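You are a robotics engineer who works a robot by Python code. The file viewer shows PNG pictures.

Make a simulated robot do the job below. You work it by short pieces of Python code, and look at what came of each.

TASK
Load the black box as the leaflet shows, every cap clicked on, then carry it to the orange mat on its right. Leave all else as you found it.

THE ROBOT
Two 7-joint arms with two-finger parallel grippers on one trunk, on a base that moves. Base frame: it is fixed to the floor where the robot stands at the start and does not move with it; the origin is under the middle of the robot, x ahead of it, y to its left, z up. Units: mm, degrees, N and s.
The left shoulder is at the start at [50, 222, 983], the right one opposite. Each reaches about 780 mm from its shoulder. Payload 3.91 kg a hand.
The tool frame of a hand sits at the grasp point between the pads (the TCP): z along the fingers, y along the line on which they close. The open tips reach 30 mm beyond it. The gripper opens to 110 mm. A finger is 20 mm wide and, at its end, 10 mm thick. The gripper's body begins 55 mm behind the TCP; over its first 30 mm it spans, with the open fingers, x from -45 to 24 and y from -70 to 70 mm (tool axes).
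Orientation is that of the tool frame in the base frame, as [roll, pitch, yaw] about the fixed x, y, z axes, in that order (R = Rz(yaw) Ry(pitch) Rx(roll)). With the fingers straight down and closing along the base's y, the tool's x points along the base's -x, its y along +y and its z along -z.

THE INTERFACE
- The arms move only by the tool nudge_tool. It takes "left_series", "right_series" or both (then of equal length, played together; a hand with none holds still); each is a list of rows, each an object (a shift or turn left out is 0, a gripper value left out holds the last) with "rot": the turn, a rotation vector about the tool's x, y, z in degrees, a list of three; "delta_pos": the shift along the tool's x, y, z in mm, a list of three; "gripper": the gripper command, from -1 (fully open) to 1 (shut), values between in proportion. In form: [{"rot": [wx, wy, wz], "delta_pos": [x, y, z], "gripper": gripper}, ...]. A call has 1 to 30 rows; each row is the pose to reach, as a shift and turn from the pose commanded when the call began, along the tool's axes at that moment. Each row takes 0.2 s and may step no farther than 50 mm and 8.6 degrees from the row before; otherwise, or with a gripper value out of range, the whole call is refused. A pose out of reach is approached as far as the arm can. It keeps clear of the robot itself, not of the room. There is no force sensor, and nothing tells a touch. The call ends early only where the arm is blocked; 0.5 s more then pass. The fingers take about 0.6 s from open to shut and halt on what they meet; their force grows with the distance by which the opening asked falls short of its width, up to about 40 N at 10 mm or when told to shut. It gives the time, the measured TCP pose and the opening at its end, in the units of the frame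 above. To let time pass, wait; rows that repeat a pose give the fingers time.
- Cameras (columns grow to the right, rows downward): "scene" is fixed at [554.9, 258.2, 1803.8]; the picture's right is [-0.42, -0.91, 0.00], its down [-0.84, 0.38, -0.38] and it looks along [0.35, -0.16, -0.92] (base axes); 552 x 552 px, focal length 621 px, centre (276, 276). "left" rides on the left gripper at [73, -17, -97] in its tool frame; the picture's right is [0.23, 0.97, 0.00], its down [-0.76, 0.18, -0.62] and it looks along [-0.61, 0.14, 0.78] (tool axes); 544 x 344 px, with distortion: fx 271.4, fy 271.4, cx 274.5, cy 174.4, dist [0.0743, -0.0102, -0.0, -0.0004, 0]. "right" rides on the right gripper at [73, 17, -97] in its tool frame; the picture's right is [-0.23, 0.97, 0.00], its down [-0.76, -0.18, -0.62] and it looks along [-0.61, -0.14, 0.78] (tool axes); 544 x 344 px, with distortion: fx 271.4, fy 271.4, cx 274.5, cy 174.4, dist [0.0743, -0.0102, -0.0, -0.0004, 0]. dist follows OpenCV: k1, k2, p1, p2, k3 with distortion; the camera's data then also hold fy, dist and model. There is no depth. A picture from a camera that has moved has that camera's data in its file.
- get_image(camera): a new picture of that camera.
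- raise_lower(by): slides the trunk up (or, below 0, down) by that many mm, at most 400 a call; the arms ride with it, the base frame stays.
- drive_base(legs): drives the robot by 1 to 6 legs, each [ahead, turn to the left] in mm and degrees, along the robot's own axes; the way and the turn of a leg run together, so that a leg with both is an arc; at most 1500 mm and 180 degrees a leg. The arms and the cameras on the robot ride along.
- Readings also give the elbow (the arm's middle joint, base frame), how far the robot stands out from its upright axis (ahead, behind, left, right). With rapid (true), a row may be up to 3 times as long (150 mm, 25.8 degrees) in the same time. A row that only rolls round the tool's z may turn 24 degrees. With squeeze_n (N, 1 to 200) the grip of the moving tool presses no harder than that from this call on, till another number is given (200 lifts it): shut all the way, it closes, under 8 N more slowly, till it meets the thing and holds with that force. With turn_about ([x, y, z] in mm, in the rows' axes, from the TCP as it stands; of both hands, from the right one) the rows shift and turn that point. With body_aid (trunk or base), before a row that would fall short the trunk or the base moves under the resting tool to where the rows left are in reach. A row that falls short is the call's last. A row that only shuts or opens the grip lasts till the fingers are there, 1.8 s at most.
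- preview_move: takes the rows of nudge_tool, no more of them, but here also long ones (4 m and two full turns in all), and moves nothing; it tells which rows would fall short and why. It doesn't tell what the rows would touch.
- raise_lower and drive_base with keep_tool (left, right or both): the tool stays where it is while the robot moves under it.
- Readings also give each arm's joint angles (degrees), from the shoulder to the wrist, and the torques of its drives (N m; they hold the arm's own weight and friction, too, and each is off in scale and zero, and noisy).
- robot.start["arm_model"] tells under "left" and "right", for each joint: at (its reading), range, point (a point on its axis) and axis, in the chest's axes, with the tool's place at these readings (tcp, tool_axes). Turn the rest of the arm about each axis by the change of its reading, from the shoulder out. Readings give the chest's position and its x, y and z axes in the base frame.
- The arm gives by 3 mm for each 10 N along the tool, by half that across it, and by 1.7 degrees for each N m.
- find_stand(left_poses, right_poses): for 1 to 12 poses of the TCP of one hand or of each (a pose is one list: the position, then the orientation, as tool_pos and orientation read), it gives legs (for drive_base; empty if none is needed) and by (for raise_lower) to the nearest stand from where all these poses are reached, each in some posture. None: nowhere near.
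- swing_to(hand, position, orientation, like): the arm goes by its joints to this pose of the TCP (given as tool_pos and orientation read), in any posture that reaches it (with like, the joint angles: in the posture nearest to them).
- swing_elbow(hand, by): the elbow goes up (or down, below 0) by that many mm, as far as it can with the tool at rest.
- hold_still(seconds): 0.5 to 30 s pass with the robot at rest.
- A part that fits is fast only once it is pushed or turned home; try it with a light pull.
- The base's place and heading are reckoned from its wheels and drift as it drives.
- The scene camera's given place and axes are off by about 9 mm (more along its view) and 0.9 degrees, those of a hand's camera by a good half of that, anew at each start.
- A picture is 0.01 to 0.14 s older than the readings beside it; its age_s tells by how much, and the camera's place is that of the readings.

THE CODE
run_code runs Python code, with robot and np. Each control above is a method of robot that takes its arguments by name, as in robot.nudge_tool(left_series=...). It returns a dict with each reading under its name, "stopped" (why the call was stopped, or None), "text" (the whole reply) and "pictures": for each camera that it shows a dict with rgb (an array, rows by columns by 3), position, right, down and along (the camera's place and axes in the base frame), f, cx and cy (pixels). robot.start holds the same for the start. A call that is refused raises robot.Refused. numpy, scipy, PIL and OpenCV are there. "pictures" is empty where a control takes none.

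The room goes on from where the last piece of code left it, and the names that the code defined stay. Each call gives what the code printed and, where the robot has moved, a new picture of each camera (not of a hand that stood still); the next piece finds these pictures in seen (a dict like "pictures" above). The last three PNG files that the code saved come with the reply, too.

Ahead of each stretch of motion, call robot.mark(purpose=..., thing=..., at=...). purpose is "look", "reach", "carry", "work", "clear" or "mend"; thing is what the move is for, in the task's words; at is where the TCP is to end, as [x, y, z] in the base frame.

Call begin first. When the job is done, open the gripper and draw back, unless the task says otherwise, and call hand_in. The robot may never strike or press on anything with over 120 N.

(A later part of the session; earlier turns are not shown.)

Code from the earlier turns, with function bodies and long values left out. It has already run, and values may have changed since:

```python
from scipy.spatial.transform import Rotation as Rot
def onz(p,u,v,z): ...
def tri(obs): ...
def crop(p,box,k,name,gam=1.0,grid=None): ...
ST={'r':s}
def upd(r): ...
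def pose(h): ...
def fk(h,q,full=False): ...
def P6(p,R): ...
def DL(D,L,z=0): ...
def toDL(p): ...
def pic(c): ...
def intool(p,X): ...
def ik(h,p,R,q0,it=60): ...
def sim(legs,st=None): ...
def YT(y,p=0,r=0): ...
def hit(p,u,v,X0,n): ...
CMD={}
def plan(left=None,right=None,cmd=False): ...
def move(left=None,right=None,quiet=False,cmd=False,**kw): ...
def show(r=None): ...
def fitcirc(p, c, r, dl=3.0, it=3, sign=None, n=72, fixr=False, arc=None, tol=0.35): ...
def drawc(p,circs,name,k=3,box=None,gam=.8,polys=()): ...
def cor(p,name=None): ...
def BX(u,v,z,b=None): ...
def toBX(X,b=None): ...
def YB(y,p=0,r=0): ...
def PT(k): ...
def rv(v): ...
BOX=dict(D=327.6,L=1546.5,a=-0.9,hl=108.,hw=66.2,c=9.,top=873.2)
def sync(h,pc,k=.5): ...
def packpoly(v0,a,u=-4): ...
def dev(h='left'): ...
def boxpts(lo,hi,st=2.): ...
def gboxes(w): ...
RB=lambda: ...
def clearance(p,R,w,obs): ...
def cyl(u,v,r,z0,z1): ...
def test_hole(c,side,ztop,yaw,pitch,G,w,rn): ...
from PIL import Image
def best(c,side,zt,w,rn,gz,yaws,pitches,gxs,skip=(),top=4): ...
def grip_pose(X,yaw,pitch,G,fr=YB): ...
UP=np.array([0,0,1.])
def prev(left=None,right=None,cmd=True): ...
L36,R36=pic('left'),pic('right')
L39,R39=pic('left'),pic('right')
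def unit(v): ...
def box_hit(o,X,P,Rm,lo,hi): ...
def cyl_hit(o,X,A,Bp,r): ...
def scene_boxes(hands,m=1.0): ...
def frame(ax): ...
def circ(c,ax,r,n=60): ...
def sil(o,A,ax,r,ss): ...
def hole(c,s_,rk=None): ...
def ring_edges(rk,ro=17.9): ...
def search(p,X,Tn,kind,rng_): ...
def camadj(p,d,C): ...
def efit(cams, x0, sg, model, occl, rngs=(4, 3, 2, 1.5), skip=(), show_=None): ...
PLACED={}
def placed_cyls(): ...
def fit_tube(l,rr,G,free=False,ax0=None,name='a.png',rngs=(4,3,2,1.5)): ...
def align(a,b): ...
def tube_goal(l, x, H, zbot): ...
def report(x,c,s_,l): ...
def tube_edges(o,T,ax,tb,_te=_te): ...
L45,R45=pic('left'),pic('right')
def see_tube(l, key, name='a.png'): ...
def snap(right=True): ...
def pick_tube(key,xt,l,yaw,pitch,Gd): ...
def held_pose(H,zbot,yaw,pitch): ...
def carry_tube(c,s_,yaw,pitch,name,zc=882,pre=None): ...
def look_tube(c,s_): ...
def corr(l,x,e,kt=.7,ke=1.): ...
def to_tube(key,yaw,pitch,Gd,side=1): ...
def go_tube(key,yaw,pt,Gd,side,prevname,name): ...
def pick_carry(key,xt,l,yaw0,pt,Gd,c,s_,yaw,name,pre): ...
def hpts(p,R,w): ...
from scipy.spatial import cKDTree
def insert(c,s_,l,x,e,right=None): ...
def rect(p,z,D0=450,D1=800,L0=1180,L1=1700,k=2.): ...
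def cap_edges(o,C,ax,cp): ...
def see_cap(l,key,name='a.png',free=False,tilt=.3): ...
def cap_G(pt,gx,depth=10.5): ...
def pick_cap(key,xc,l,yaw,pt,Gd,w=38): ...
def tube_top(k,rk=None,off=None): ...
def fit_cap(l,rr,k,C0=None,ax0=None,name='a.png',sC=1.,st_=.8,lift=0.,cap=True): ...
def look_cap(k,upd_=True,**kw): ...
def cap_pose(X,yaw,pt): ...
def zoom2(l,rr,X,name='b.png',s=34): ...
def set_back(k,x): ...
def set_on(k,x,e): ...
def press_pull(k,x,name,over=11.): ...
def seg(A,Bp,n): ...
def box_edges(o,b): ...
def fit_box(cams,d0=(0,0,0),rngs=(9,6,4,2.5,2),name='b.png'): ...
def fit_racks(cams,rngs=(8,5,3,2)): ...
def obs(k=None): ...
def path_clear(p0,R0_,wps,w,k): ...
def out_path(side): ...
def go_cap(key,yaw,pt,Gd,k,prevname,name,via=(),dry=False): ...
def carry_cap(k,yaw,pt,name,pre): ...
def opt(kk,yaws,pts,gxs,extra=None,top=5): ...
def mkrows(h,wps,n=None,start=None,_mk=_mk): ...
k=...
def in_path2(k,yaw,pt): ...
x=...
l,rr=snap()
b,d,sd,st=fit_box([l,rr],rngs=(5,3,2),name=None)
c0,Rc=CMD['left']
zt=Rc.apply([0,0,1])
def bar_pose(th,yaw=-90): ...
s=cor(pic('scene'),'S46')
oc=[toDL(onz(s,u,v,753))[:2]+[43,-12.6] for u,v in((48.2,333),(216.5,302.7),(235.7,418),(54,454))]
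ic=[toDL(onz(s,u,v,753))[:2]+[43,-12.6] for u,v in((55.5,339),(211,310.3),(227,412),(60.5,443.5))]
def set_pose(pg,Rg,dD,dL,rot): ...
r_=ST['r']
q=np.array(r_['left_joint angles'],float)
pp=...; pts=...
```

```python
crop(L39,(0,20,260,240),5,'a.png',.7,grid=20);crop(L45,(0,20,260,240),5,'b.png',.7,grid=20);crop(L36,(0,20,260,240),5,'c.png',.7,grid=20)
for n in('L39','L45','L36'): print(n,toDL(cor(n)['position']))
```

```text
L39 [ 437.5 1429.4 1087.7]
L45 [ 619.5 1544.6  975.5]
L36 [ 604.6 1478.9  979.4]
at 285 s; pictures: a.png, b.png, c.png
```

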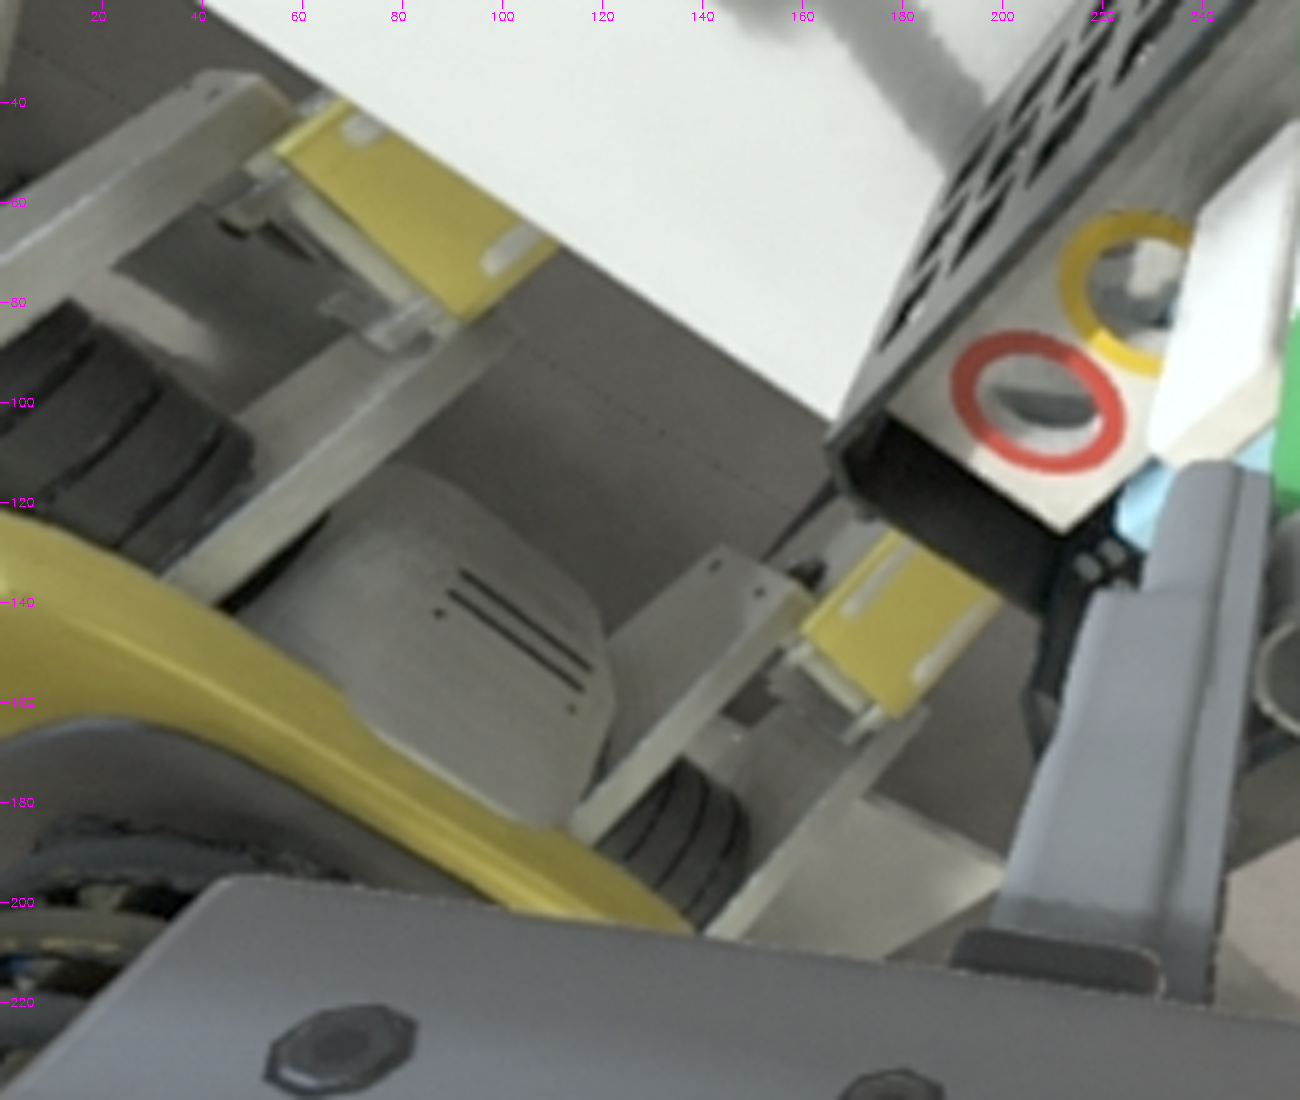

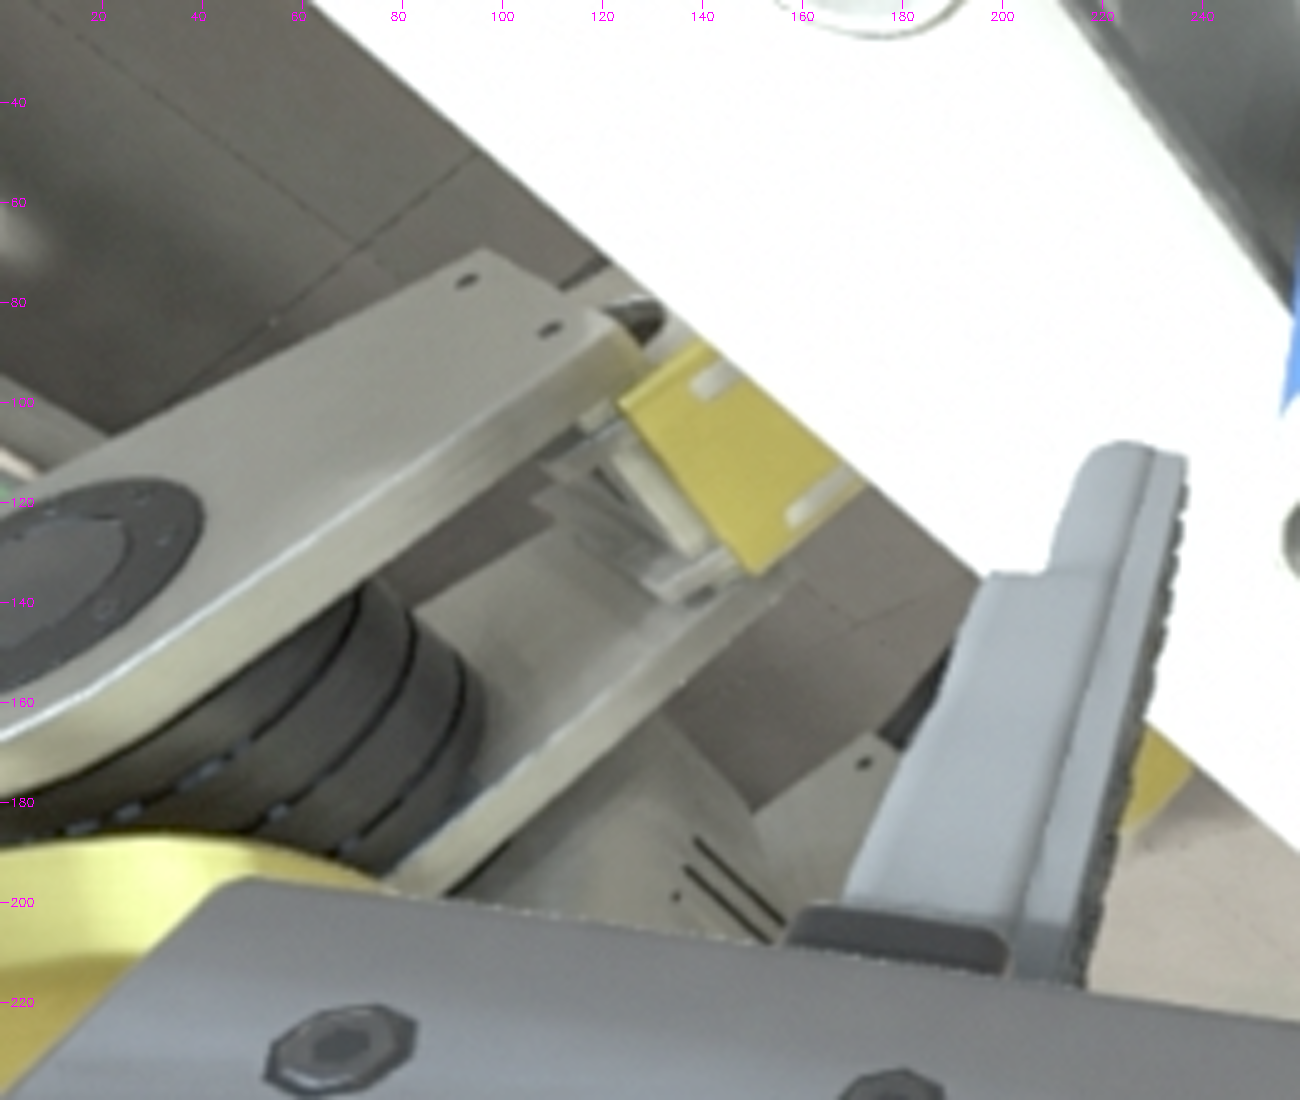

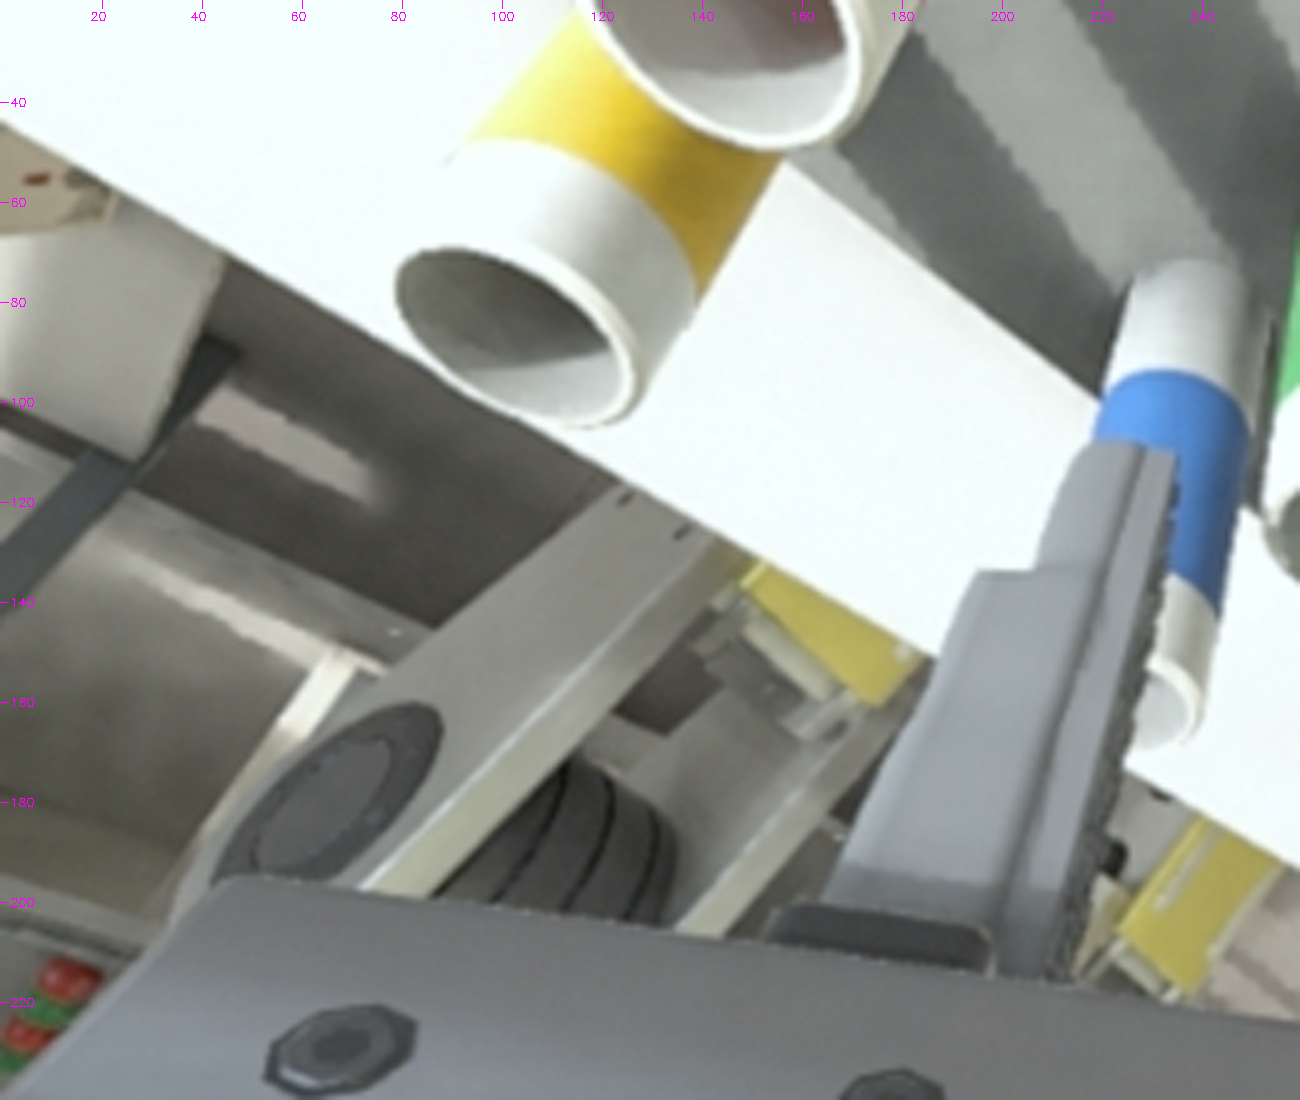

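```python
a,b,c=cor('L39'),cor('L45'),cor('L36');base=np.array([1293.0,1084.3,0]);hd=np.radians(-125.4);ex=np.array([np.cos(hd),np.sin(hd),0]);ey=np.array([-np.sin(hd),np.cos(hd),0])
inrob=lambda X:np.round([(X-base)@ex,(X-base)@ey,X[2]],0)
for nm,ob in(('hole1',[(a,37.3,37.2),(b,93,75.5),(c,124.5,119.1)]),('hole2',[(a,42.2,38.2),(b,109.3,85.3),(c,135.8,125.8)]),('yel1',[(a,55,50),(b,123.3,100.3),(c,147.7,136.7)]),('yel2',[(a,92.3,83.8),(b,150.3,134.3),(c,175.5,161)]),('vent',[(a,87.3,142),(b,135,198.7)]),('bolt',[(b,21,141.3),(c,71.5,187.5)]),('rhole',[(a,142.5,132.7),(b,172.3,172.2)])):
    X,e=tri(ob);print(nm,inrob(X),toDL(X).round(),e)
# the left thigh's outer plate, taken as a plane
yl=inrob(tri([(a,37.3,37.2),(b,93,75.5),(c,124.5,119.1)])[0])[1]
for nm,p_,u,v in(('front edge hi',b,0,167),('front edge',b,40,148),('front edge',b,80,119),('front edge lo',b,121,83),('disc front',b,5,156),('disc bottom',b,40,123),('disc centre',c,65,181),('front edge c',c,71,197)):
    X=hit(p_,u,v,base+ey*yl,ey);print(nm,inrob(X),toDL(X).round())
for u,v,y in((45,186,150),(20,187,170),(75,195,100)):
    X=hit(b,u,v,base+ey*y,ey);print('yellow',inrob(X),toDL(X).round())
print('table end',[toDL(onz(b,u,v,751)).round() for u,v in((62,20),(142,89),(195,135))])
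```

```text
hole1 [-31. 164. 616.] [ 569. 1928.  616.] [0.2, 0.7, 0.9]
hole2 [ 12. 165. 650.] [ 554. 1888.  650.] [0.4, 0.7, 0.7]
yel1 [ 27. 147. 663.] [ 532. 1881.  663.] [0.7, 1.0, 0.6]
yel2 [ 31.  82. 667.] [ 470. 1902.  667.] [1.2, 0.6, 0.6]
vent [  1.  26. 753.] [ 429. 1951.  753.] [0.7, 0.7]
bolt [ 25. 206. 803.] [ 588. 1861.  803.] [1.7, 1.7]
rhole [-28. -75. 620.] [ 346. 2016.  620.] [1.1, 1.1]
front edge hi [-57. 164. 791.] [ 579. 1953.  791.]
front edge [-24. 164. 765.] [ 567. 1921.  765.]
front edge [  3. 164. 718.] [ 556. 1897.  718.]
front edge lo [ 30. 164. 647.] [ 546. 1872.  647.]
disc front [-64. 164. 774.] [ 582. 1959.  774.]
disc bottom [-54. 164. 718.] [ 578. 1950.  718.]
disc centre [-91. 164. 740.] [ 592. 1984.  740.]
front edge c [-50. 164. 778.] [ 576. 1946.  778.]
yellow [ -1. 150. 812.] [ 545. 1906.  812.]
yellow [  0. 170. 827.] [ 563. 1897.  827.]
yellow [-20. 100. 791.] [ 506. 1942.  791.]
table end [array([ 626., 1755.,  751.]), array([ 555., 1756.,  751.]), array([ 484., 1758.,  751.])]
at 285 s; pictures: none, as the robot has not moved
```

```python
for th in(45,55,62):
    pg,Rg=bar_pose(th);ps,Rs=set_pose(pg,Rg,0,0,2.2)
    r=robot.find_stand(left_poses=[P6(pg,Rg),P6(ps,Rs),P6(ps+30*UP,Rs)]);print(th,r['text'][:300])
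    if r.get('legs'): print(sim(r['legs']))
```

```text
45 legs: [[0.0, -45.0], [636.4, 0.0], [0.0, 45.0]]
by: 0.0
[(406, 1961, -157.1), (-181, 1714, -157.1), (-181, 1714, -112.1)]
55 legs: [[0.0, -63.4], [503.1, 0.0], [0.0, 48.4]]
by: 0.0
[(406, 1961, -175.5), (-96, 1922, -175.5), (-96, 1922, -127.1)]
62 legs: [[0.0, -63.4], [503.1, 0.0], [0.0, 48.4]]
by: 0.0
[(406, 1961, -175.5), (-96, 1922, -175.5), (-96, 1922, -127.1)]
at 285 s; pictures: scene
```

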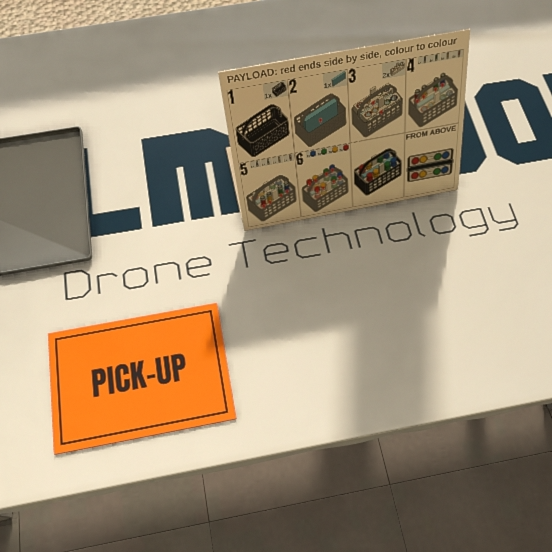

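```python
for th in(45,55,62):
    pg,Rg=bar_pose(th);ps,Rs=set_pose(pg,Rg,0,0,2.2)
    for nm,ps_ in(('set',[P6(ps,Rs),P6(ps+30*UP,Rs)]),('both',[P6(pg,Rg),P6(ps,Rs),P6(ps+30*UP,Rs)])):
        r=robot.find_stand(right_poses=ps_);print(th,nm,r['text'][:200].replace('\n',' '),sim(r['legs'])[-1] if r.get('legs') else '')
    r=robot.find_stand(left_poses=[P6(ps,Rs),P6(ps+30*UP,Rs)]);print(th,'left set',r['text'][:200].replace('\n',' '),sim(r['legs'])[-1] if r.get('legs') else '')
print(robot.start['stands out'] if 'stands out' in robot.start else '', robot.start.get('left_tool_pos'),robot.start.get('chest position'))
```

```text
45 set legs: [[0.0, 90.0]] by: -100.0 (406, 1961, -22.1)
45 both legs: [[0.0, 60.0]] by: -200.0 (406, 1961, -52.1)
45 left set legs: [[0.0, -45.0], [636.4, 0.0], [0.0, 45.0]] by: 0.0 (-181, 1714, -112.1)
55 set legs: [[0.0, 60.0]] by: -100.0 (406, 1961, -52.1)
55 both legs: [[0.0, -90.0], [75.0, 0.0], [0.0, 150.0]] by: -200.0 (336, 1989, -52.1)
55 left set legs: [[0.0, -60.0]] by: -100.0 (406, 1961, -172.1)
62 set legs: [[0.0, 60.0]] by: -100.0 (406, 1961, -52.1)
62 both legs: [[0.0, -90.0], [75.0, 0.0], [0.0, 150.0]] by: -200.0 (336, 1989, -52.1)
62 left set legs: [[0.0, -60.0]] by: -100.0 (406, 1961, -172.1)
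[567.0, 293.0, 441.0, 433.0] [384.5, 121.9, 957.1] [-0.4, 0.5, 981.8]
at 285 s; pictures: scene
```

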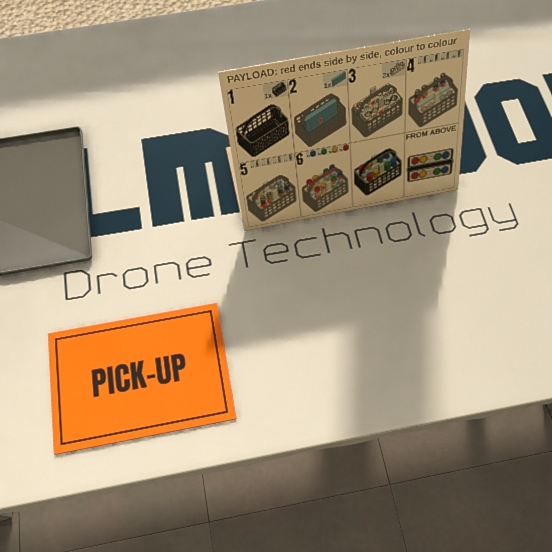

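```python
BOX.update(L=BOX['L']-.2,D=BOX['D']+.3)
TH=52;pg,Rg=bar_pose(TH);zg=Rg.apply([0,0,1])
c0,Rc=CMD['left'];zt=Rc.apply([0,0,1])
wl=[dict(p=c0-20*zt,v=20),dict(p=c0-20*zt+48*UP,v=30),dict(p=DL(470,1560,1010),v=42),dict(p=DL(530,1500,1030),R=YT(-140,12),v=42)]
pm,Rm=set_pose(pg,Rg,42,195,1.1);ps,Rs=set_pose(pg,Rg,0,0,2.2+.4)
wr=[dict(p=pose('right')[0]+12*UP,n=3),dict(p=BX(55,-90,1035),R=YB(-82,43),w=44,v=42),dict(p=pg+50*UP-15*zg,R=Rg,v=36),dict(p=pg+22*UP,v=22)]
print(path_clear(c0,Rc,wl[:3],33,('R',1)),path_clear(*CMD['right'],wr+[dict(p=pg)],44,None))
print(robot.preview_move(**plan(wl,wr,True))['text'][:400])
print(robot.preview_move(**plan(None,wr+[dict(p=pg),dict(p=pg+30*UP),dict(p=pm+30*UP,R=Rm)],True))['text'][:400])
a=plan(wl,wr,True);n=len(a['left_series']);dm=[]
for rl,rr_ in zip(a['left_series'],a['right_series']):
    P=[hpts(CMD[h][0]+CMD[h][1].apply(r_['delta_pos']),CMD[h][1]*Rot.from_rotvec(np.radians(r_['rot'])),44) for h,r_ in(('left',rl),('right',rr_))];dm.append(round(cKDTree(P[0]).query(P[1])[0].min()))
print(n,dm)
def chest_ik(h,p,R,head,q0,cz=1099):
    Rb=Rot.from_euler('z',head,degrees=True);return ik(h,Rb.inv().apply(p-np.array([1290.4,1084.8,cz])),Rb.inv()*R,q0,80)
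q=np.array(ST['r']['right_joint angles'],float);H0=-125.4
seq=[(wr[1]['p'],wr[1]['R'],H0),(pg+50*UP,Rg,H0),(pg,Rg,H0),((pg+pm)/2+30*UP,Rg,H0),(pm+30*UP,Rm,H0),(pm+30*UP,Rm,H0+20),(pm+30*UP,Rm,H0+40),((pm+ps)/2+30*UP,Rs,H0+40),(ps+30*UP,Rs,H0+40),(ps,Rs,H0+40)]
for p_,R_,h_ in seq:
    q,err,m=chest_ik('right',p_,R_,h_,q);print(q.round(),round(err,1),m.min().round())
q=np.array(ST['r']['left_joint angles'],float)
for h_ in(H0,H0+20,H0+40):
    q,err,m=chest_ik('left',np.array(wl[-1]['p']),wl[-1]['R'],h_,q);print('left',q.round(),round(err,1),m.min().round())
```

```text
{'handle': (6.5, 920), 'tab': (32.0, 920), 'rim': (14.9, 920), 'nb': (2.4, 920)} {'handle': (12.0, 988), 'tab': (20.8, 965), 'rim': (65.7, 965), 'nb': (39.1, 965)}
every row is in reach
right hand would fall short: row 11, 12, 13, 14 (row 11: the arm would meet the other arm; short by 14.0 mm and 2.0 degrees; another posture of the arm reaches the last pose; with body_aid the robot looks for a place from which the rows are in reach)
12 [197, 196, 194, 151, 126, 106, 87, 69, 54, 37, 50, 79]
[ 113.   32.  -94.  131. -112.   71. -101.] 0.0 13.0
[ 110.    7.  -98.  118. -128.   80.  -80.] 0.0 26.0
[ 105.    5. -105.  119. -136.   79.  -75.] 0.0 25.0
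[ 106.    6. -104.   98. -130.   64.  -92.] 0.0 29.0
[ 101.   -0. -105.   69. -121.   50. -113.] 0.0 23.0
[ 107.   29. -110.   94. -129.   59.  -99.] 0.0 35.0
[ 114.   60. -117.  115. -134.   68.  -95.] 0.0 29.0
[ 110.   54. -117.   90. -127.   53. -109.] 0.0 30.0
[ 103.   41. -115.   55. -108.   40. -133.] 0.0 32.0
[ 100.   40. -116.   55. -111.   37. -129.] 0.0 31.0
left [ 124.   73. -104.  120.  -76.   90. -161.] 0.0 11.0
left [ 102.   43.  -84.  102.  -81.   90. -167.] 0.1 5.0
left [  94.   12.  -73.   79.  -89.   96. -172.] 25.8 0.0
at 285 s; pictures: scene
```

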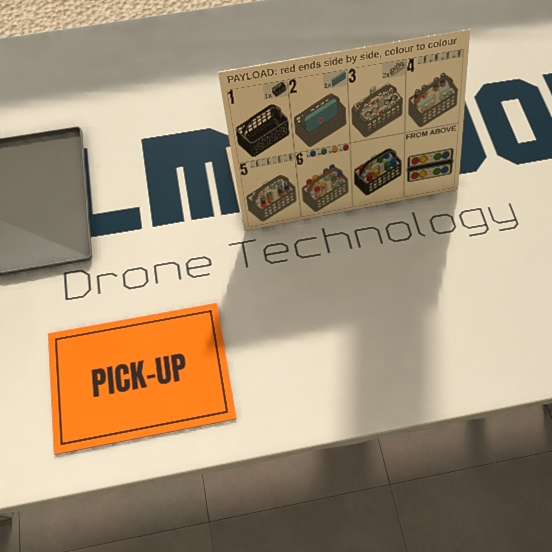

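```python
wl=[dict(p=c0-20*zt,v=20),dict(p=c0-20*zt+48*UP,v=32),dict(p=DL(480,1572,1005),R=YT(-122,14),v=44),dict(p=DL(565,1535,1020),R=YT(-100,10),v=44),dict(n=3)]
q=np.array(ST['r']['left_joint angles'],float)
for h_ in(H0,H0+20,H0+40):
    q,err,m=chest_ik('left',np.array(wl[-2]['p']),wl[-2]['R'],h_,q);print('left',q.round(),round(err,1),m.min().round())
a=plan(wl,wr,True);dm=[]
for rl,rr_ in zip(a['left_series'],a['right_series']):
    P=[hpts(CMD[h][0]+CMD[h][1].apply(r_['delta_pos']),CMD[h][1]*Rot.from_rotvec(np.radians(r_['rot'])),44) for h,r_ in(('left',rl),('right',rr_))];dm.append(round(cKDTree(P[0]).query(P[1])[0].min()))
t=robot.preview_move(**a)['text'];print(dm,t[:200])
if t.startswith('every') and min(dm)>55 and err<1:
    robot.mark(purpose='clear',thing='red cap',at=[float(v) for v in wl[-2]['p']])
    move([dict(w=33,n=2)],cmd=True,quiet=True)
    robot.mark(purpose='reach',thing='black box',at=[float(v) for v in pg])
    move(wl,wr,cmd=True)
    l,rr=snap();b,d,sd,st=fit_box([rr],rngs=(6,4,2.5),name='a.png');print(d.round(1),st)
    drawc(l,[(tube_top(q_)+4.3*UP,14.6) for q_ in PLACED],'b.png',3)
```

```text
left [ 135.   79. -113.  130.  -79.   96. -118.] 0.0 14.0
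left [ 125.   46. -112.  113.  -74.   80. -126.] 0.0 31.0
left [ 118.   19. -105.   93.  -71.   76. -138.] 0.0 34.0
[197, 192, 198, 192, 187, 179, 168, 158, 142, 106, 98, 99] every row is in reach
t 288.3 stopped None chest [1291.0, 1086.7, 1102.7]
  left DL [ 565.5 1536.5 1021.4] yaw -100.2 pitch 10.1 roll 0.1 w 32.7 dev [0.5 1.5 1.4] q [128.0, 79.0, -107.0, 130.0, -80.0, 97.0, -118.0]
  right DL [ 331.7 1556.5  988.7] yaw -92.3 pitch 52.0 roll -0.2 w 43.8 dev [ 1.1 -0.1  1.5] q [105.0, 6.0, -101.0, 119.0, -134.0, 81.0, -78.0]
[-4.   0.6  0.2] [{'end': (3, 0.13), 'handle': (65, 0.6), 'side': (10, 1.49)}]
at 288 s; pictures: scene, right, left, a.png, b.png
```

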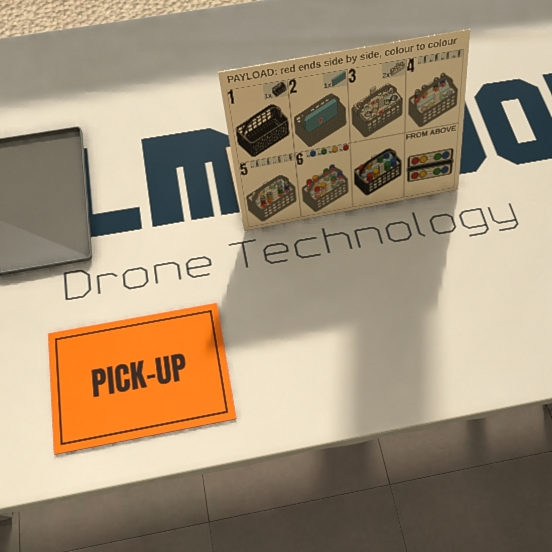

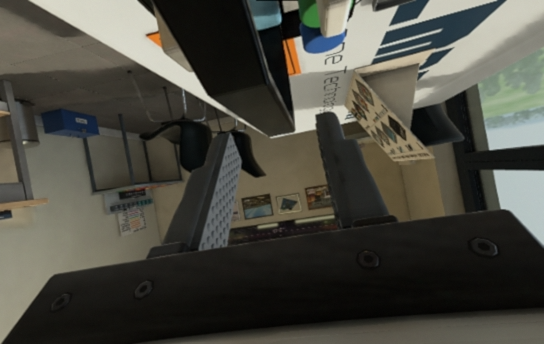

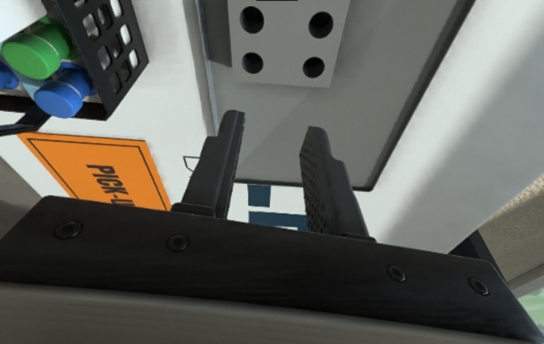

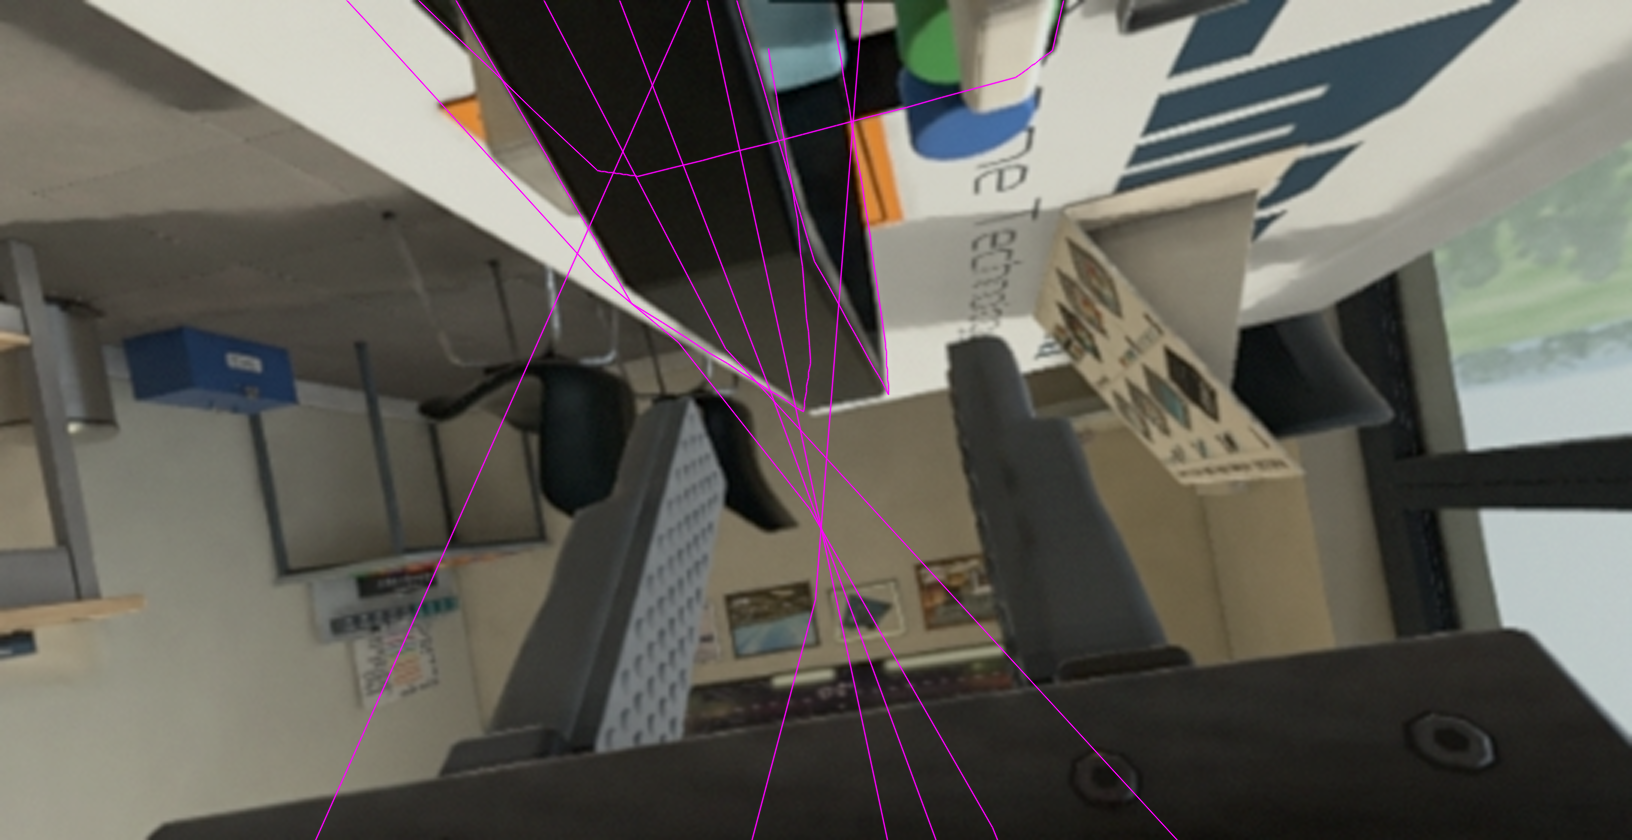

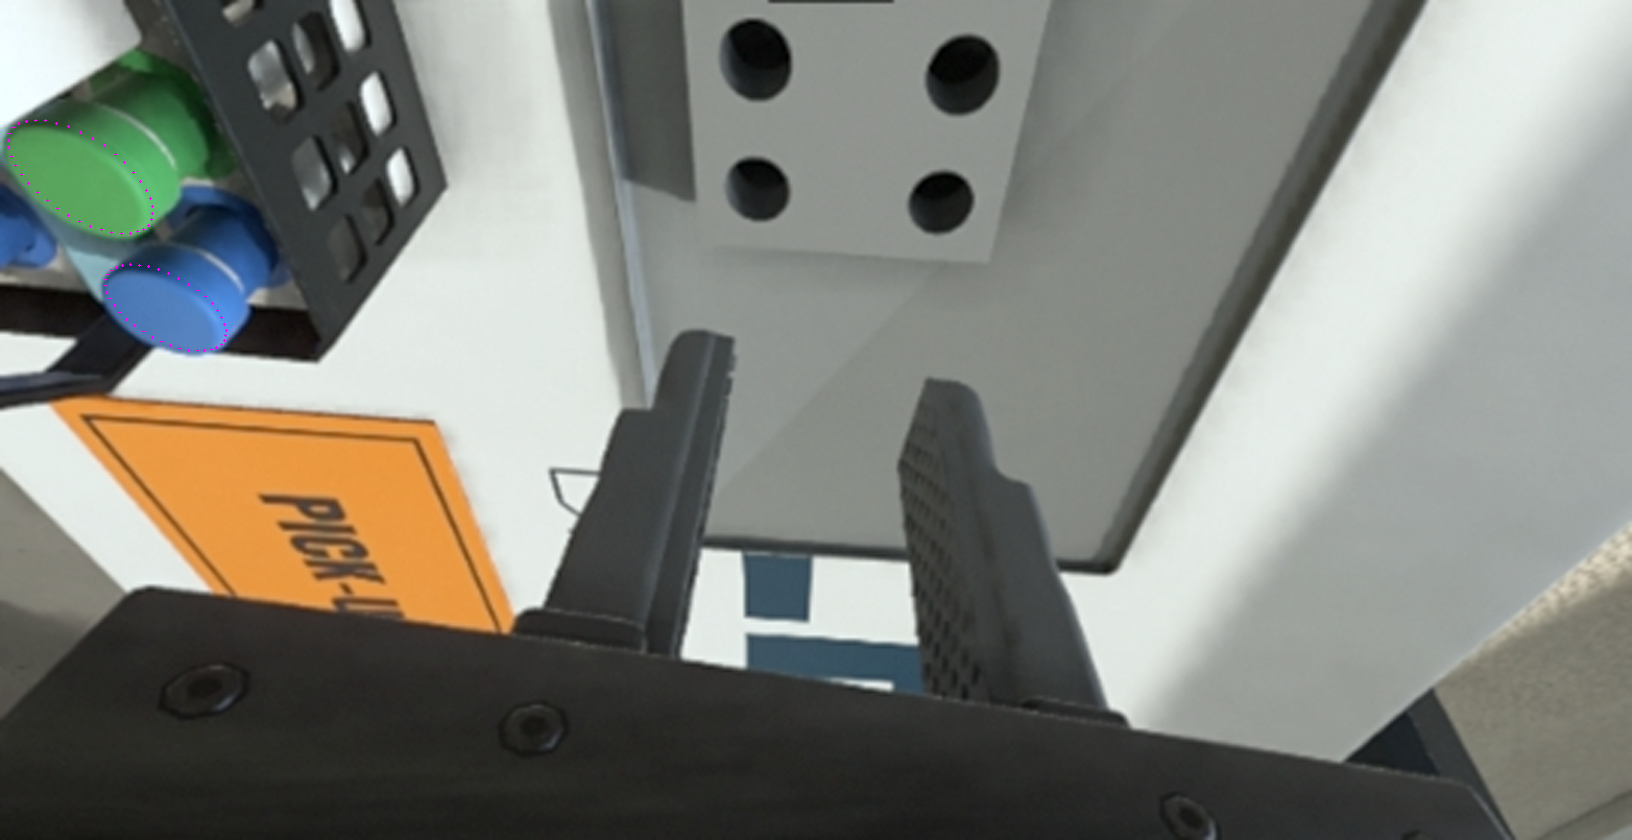

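```python
sync('right',rr,.6)
pg2=pg+(np.array(BX(-1,.6,0))-BX(0,0,0))
move(right=[dict(p=pg2,R=Rg,w=36,v=14)],cmd=True)
rr=cor(pic('right'));g=intool(rr,BX(-1,.6,959));print(g.round(1))
if abs(g[1])<2.5 and abs(dev('right')[2])<4:
    r=move(right=[dict(w=0,n=1)],cmd=True)
    Rg0=cor(pic('right'));Lg0=cor(pic('left'))
    if 17<r['right_width']<22:
        robot.mark(purpose='carry',thing='black box',at=[float(v) for v in ps])
        move(right=[dict(p=pg2+8*UP,v=8),dict(p=pg2+36*UP,v=14)],cmd=True)
        Rg1=cor(pic('right'));Lg1=cor(pic('left'))
        Image.fromarray(np.vstack([np.hstack([Rg0['rgb'],Rg1['rgb']]),np.hstack([Lg0['rgb'],Lg1['rgb']])])).resize((1632,1032),Image.BICUBIC).save('a.png')
        print(ST['r']['right_joint torques'])
```

```text
t 289.2 stopped None chest [1291.0, 1086.6, 1102.7]
  left DL [ 565.4 1536.5 1021.3] yaw -100.2 pitch 10.1 roll 0.1 w 32.7 dev [0.4 1.5 1.3] q [128.0, 79.0, -107.0, 130.0, -80.0, 97.0, -118.0]
  right DL [ 330.2 1554.4  965. ] yaw -91.9 pitch 52.2 roll 0.1 w 35.8 dev [-1.  -1.1 -0.2] q [102.0, 6.0, -104.0, 118.0, -138.0, 80.0, -76.0]
[0.2 0.7 8.7]
t 289.7 stopped None chest [1291.0, 1086.6, 1102.6]
  left DL [ 565.4 1536.5 1021.3] yaw -100.2 pitch 10.1 roll 0.1 w 32.7 dev [0.4 1.5 1.3] q [128.0, 79.0, -107.0, 130.0, -80.0, 97.0, -118.0]
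  right DL [ 330.2 1554.4  964.8] yaw -92.1 pitch 52.1 roll 0.0 w 19.2 dev [-1.  -1.1 -0.4] q [102.0, 6.0, -104.0, 118.0, -138.0, 80.0, -76.0]
t 290.8 stopped None chest [1289.7, 1084.6, 1102.4]
  left DL [ 565.1 1534.9 1020. ] yaw -100.2 pitch 10.1 roll 0.1 w 32.7 dev [ 0.1 -0.1  0. ] q [128.0, 79.0, -107.0, 130.0, -80.0, 97.0, -118.0]
  right DL [ 330.5 1554.3 1001.2] yaw -92.0 pitch 51.9 roll -0.0 w 19.2 dev [-0.7 -1.2  0. ] q [106.0, 7.0, -99.0, 118.0, -132.0, 81.0, -80.0]
[14.34, 1.21, 10.46, -1.24, -2.4, 0.42, -0.04]
at 291 s; pictures: scene, right, a.png
```

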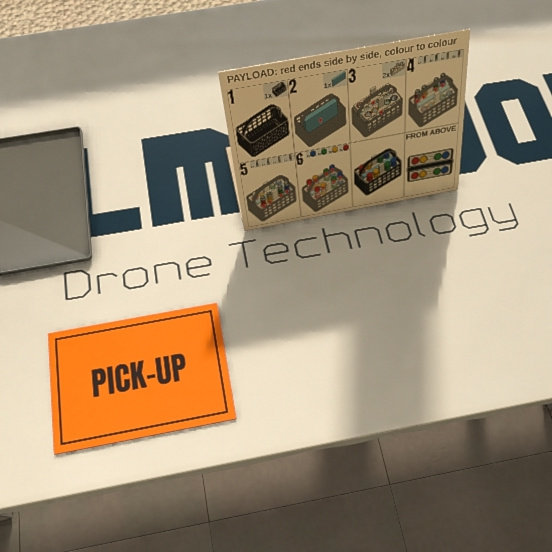

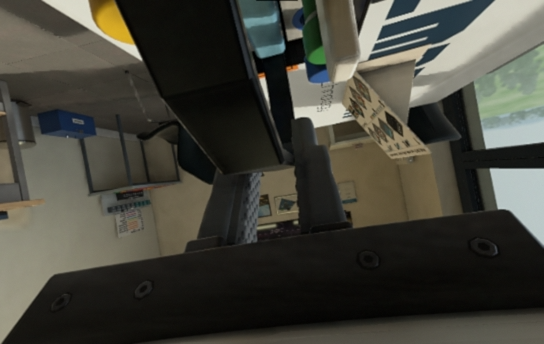

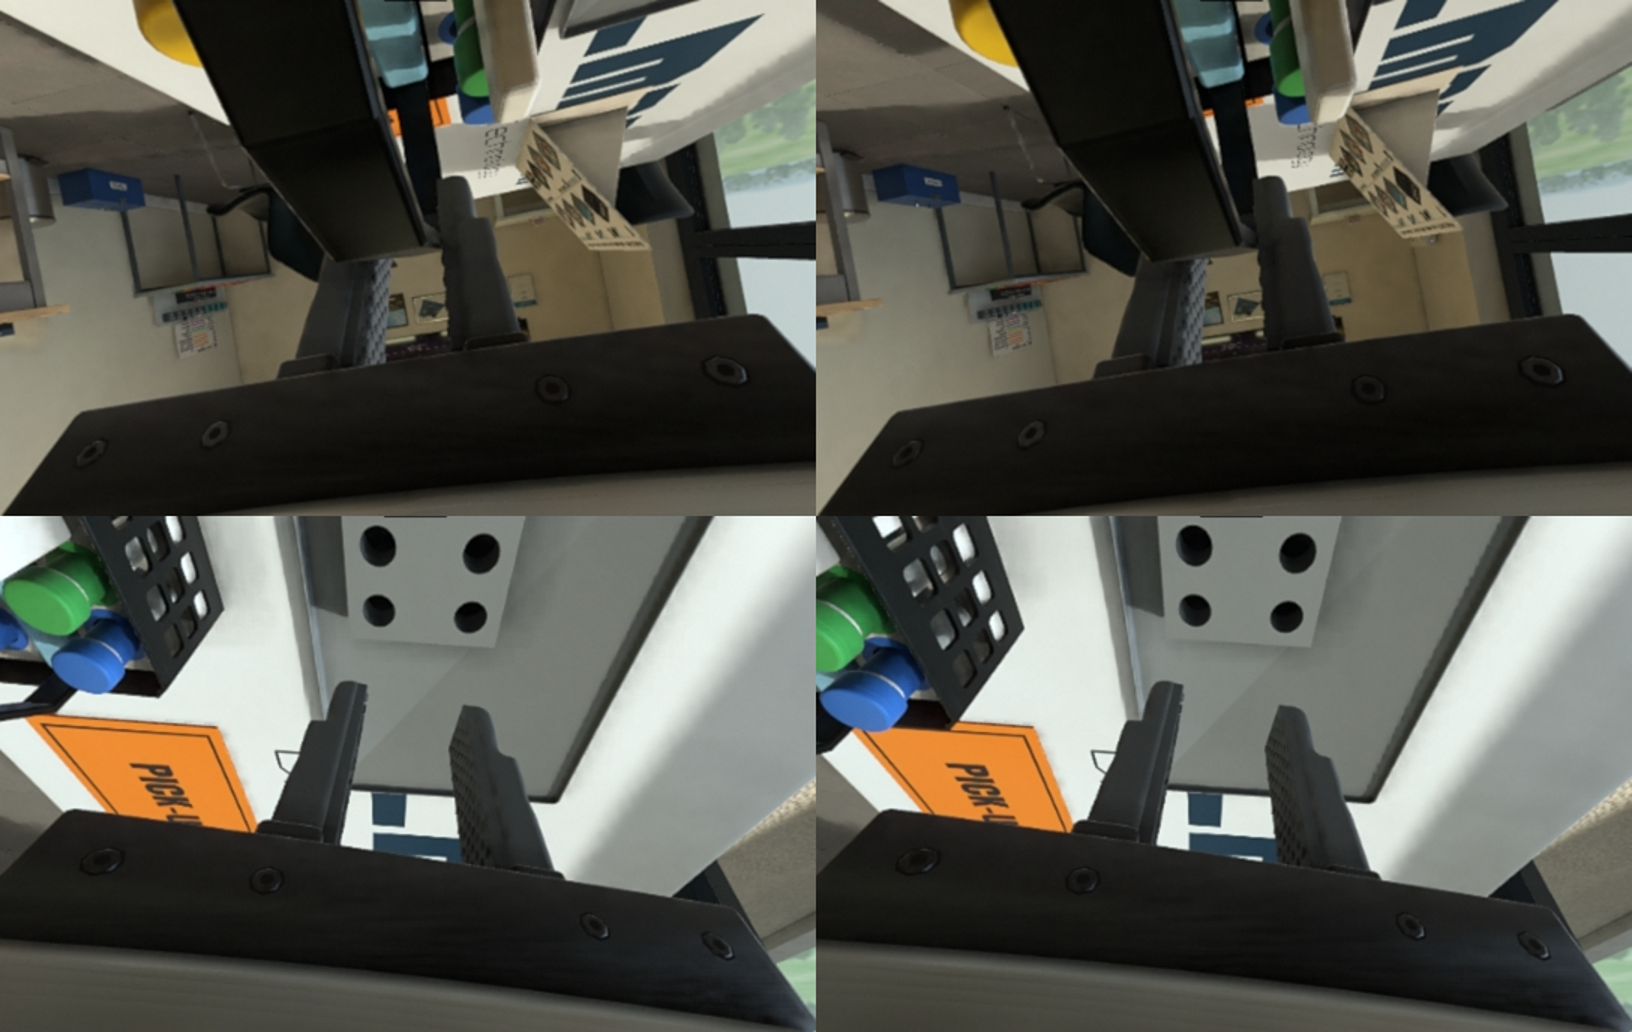

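```python
c0,Rc=CMD['right'];dz=36*UP
pm,Rm=set_pose(pg2,Rg,44,200,1.2);tgt=pm+dz
w=[dict(p=c0+(tgt-c0)*.07,v=16),dict(p=c0+(tgt-c0)*.93,R=Rm,v=34),dict(p=tgt,v=16)]
t=robot.preview_move(**plan(None,w,True))['text'];print(t[:200])
if t.startswith('every'):
    move(right=w,cmd=True);Rg2=cor(pic('right'));Lg2=cor(pic('left'));Sg2=pic('scene')
    print(np.abs(Rg2['rgb'][:180,150:350].astype(int)-Rg1['rgb'][:180,150:350]).mean())
    r=upd(robot.drive_base(legs=[[0,40]],keep_tool='both'));print(r['stopped'],r['robot x, y, heading'],r['text'][-300:]);show(r)
```

```text
every row is in reach
t 293.4 stopped None chest [1289.6, 1084.5, 1102.4]
  left DL [ 565.  1534.7 1019.8] yaw -100.2 pitch 10.0 roll 0.1 w 32.7 dev [-0.  -0.3 -0.2] q [128.0, 79.0, -107.0, 130.0, -80.0, 97.0, -118.0]
  right DL [ 273.4 1355.  1001.5] yaw -91.3 pitch 51.9 roll 0.0 w 19.2 dev [-0.6 -1.8  0.3] q [100.0, 0.0, -101.0, 70.0, -123.0, 53.0, -114.0]
11.541851851851852
None [1290.8, 1084.0, -86.4] ]
right_elbow: [828.3, 858.0, 1148.7]
trunk travel left (down, up): [-341.0, 141.0]
robot x, y, heading: [1290.8, 1084.0, -86.4]
stands out: [570.0, 293.0, 363.0, 543.0]
chest position: [1290.2, 1085.1, 1099.4]
chest axes: [[0.0628, -0.998, -0.0011], [0.998, 0.0628, 0.0005], [-0.0004, -0.0011, 1.0]]
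t 299.8 stopped None chest [1290.2, 1085.1, 1099.4]
  left DL [ 556.4 1531.4 1019.6] yaw -101.2 pitch 9.9 roll 0.1 w 32.7 dev [-8.6 -3.6 -0.4] q [114.0, 19.0, -101.0, 93.0, -74.0, 80.0, -137.0]
  right DL [ 262.1 1358.6 1001.7] yaw -91.8 pitch 52.0 roll 0.1 w 19.2 dev [-11.9   1.8   0.5] q [110.0, 62.0, -110.0, 116.0, -134.0, 71.0, -97.0]
at 300 s; pictures: scene, right, left
```

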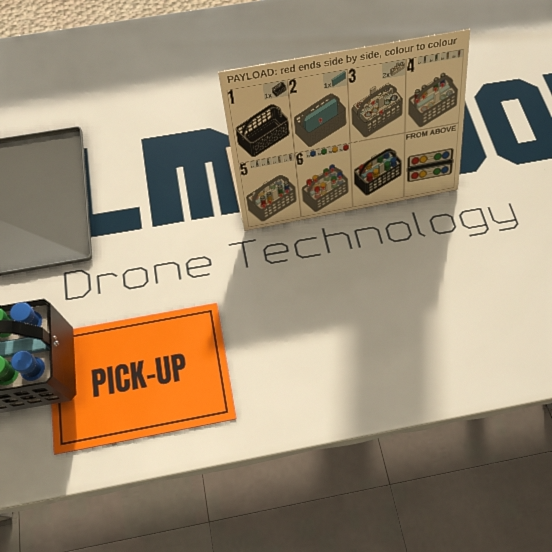

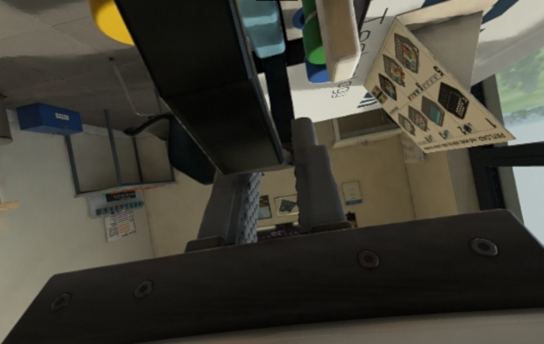

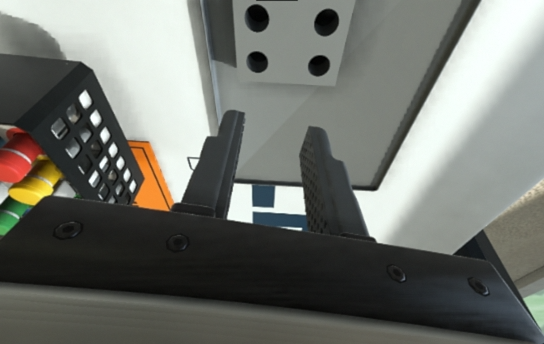

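```python
l,rr=snap();Sg3=pic('scene')
P0=[];P1=[]
for key in('tR1','tY1','tG2','tB2'):
    X=np.r_[PT(key)[:2],786]
    f0=fitcirc(Lg2,X,12.7,dl=4,sign=(1,1,1));sh=DL(-6,-1,0)-DL(0,0,0)
    best=max([fitcirc(l,X+DL(a_,b_,0)-DL(0,0,0),12.7,dl=4,sign=(1,1,1)) or (X,0,0,0) for a_ in(-8,-4,0,4) for b_ in(-4,0,4)],key=lambda f:f[2])
    print(key,toDL(f0[0]),round(f0[2],2),toDL(best[0]),round(best[2],2));P0.append(f0[0][:2]);P1.append(best[0][:2])
P0,P1=np.array(P0),np.array(P1);A_,B_=P0-P0.mean(0),P1-P1.mean(0);ang=np.degrees(np.arctan2((A_[:,0]*B_[:,1]-A_[:,1]*B_[:,0]).sum(),(A_*B_).sum()))
Qd=Rot.from_euler('z',ang,degrees=True);mp=lambda X:np.r_[P1.mean(0),0]+Qd.apply(np.array(X)-np.r_[P0.mean(0),0])
print('turn',ang,'mat now at',toDL(mp(DL(229.6,1149.3,0))))
corn=[(335.6,1296.3),(332.6,998.4),(124.6,1000.5),(126.6,1298.8),(335.6,1296.3)]
drawc(l,[(mp(np.r_[PT(k_)[:2],786]),12.7) for k_ in('tR1','tY1','tG2','tB2')],'a.png',3,polys=[[mp(DL(*c_,753)) for c_ in corn]])
Image.fromarray(np.hstack([Sg2['rgb'][270:470,:200],Sg3['rgb'][270:470,:200]])).resize((1600,800),Image.BICUBIC).save('b.png')
```

```text
tR1 [ 531.7 1467.8  786. ] 1.0 [ 528.6 1466.8  786. ] 1.0
tY1 [ 532.4 1514.3  786. ] 1.0 [ 529.8 1513.5  786. ] 1.0
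tG2 [ 605.9 1466.6  786. ] 1.0 [ 603.  1465.2  786. ] 1.0
tB2 [ 606.8 1513.1  786. ] 1.0 [ 604.1 1511.7  786. ] 1.0
turn -0.4042155525123804 mat now at [ 224.4 1150.5    0. ]
at 300 s; pictures: a.png, b.png
```

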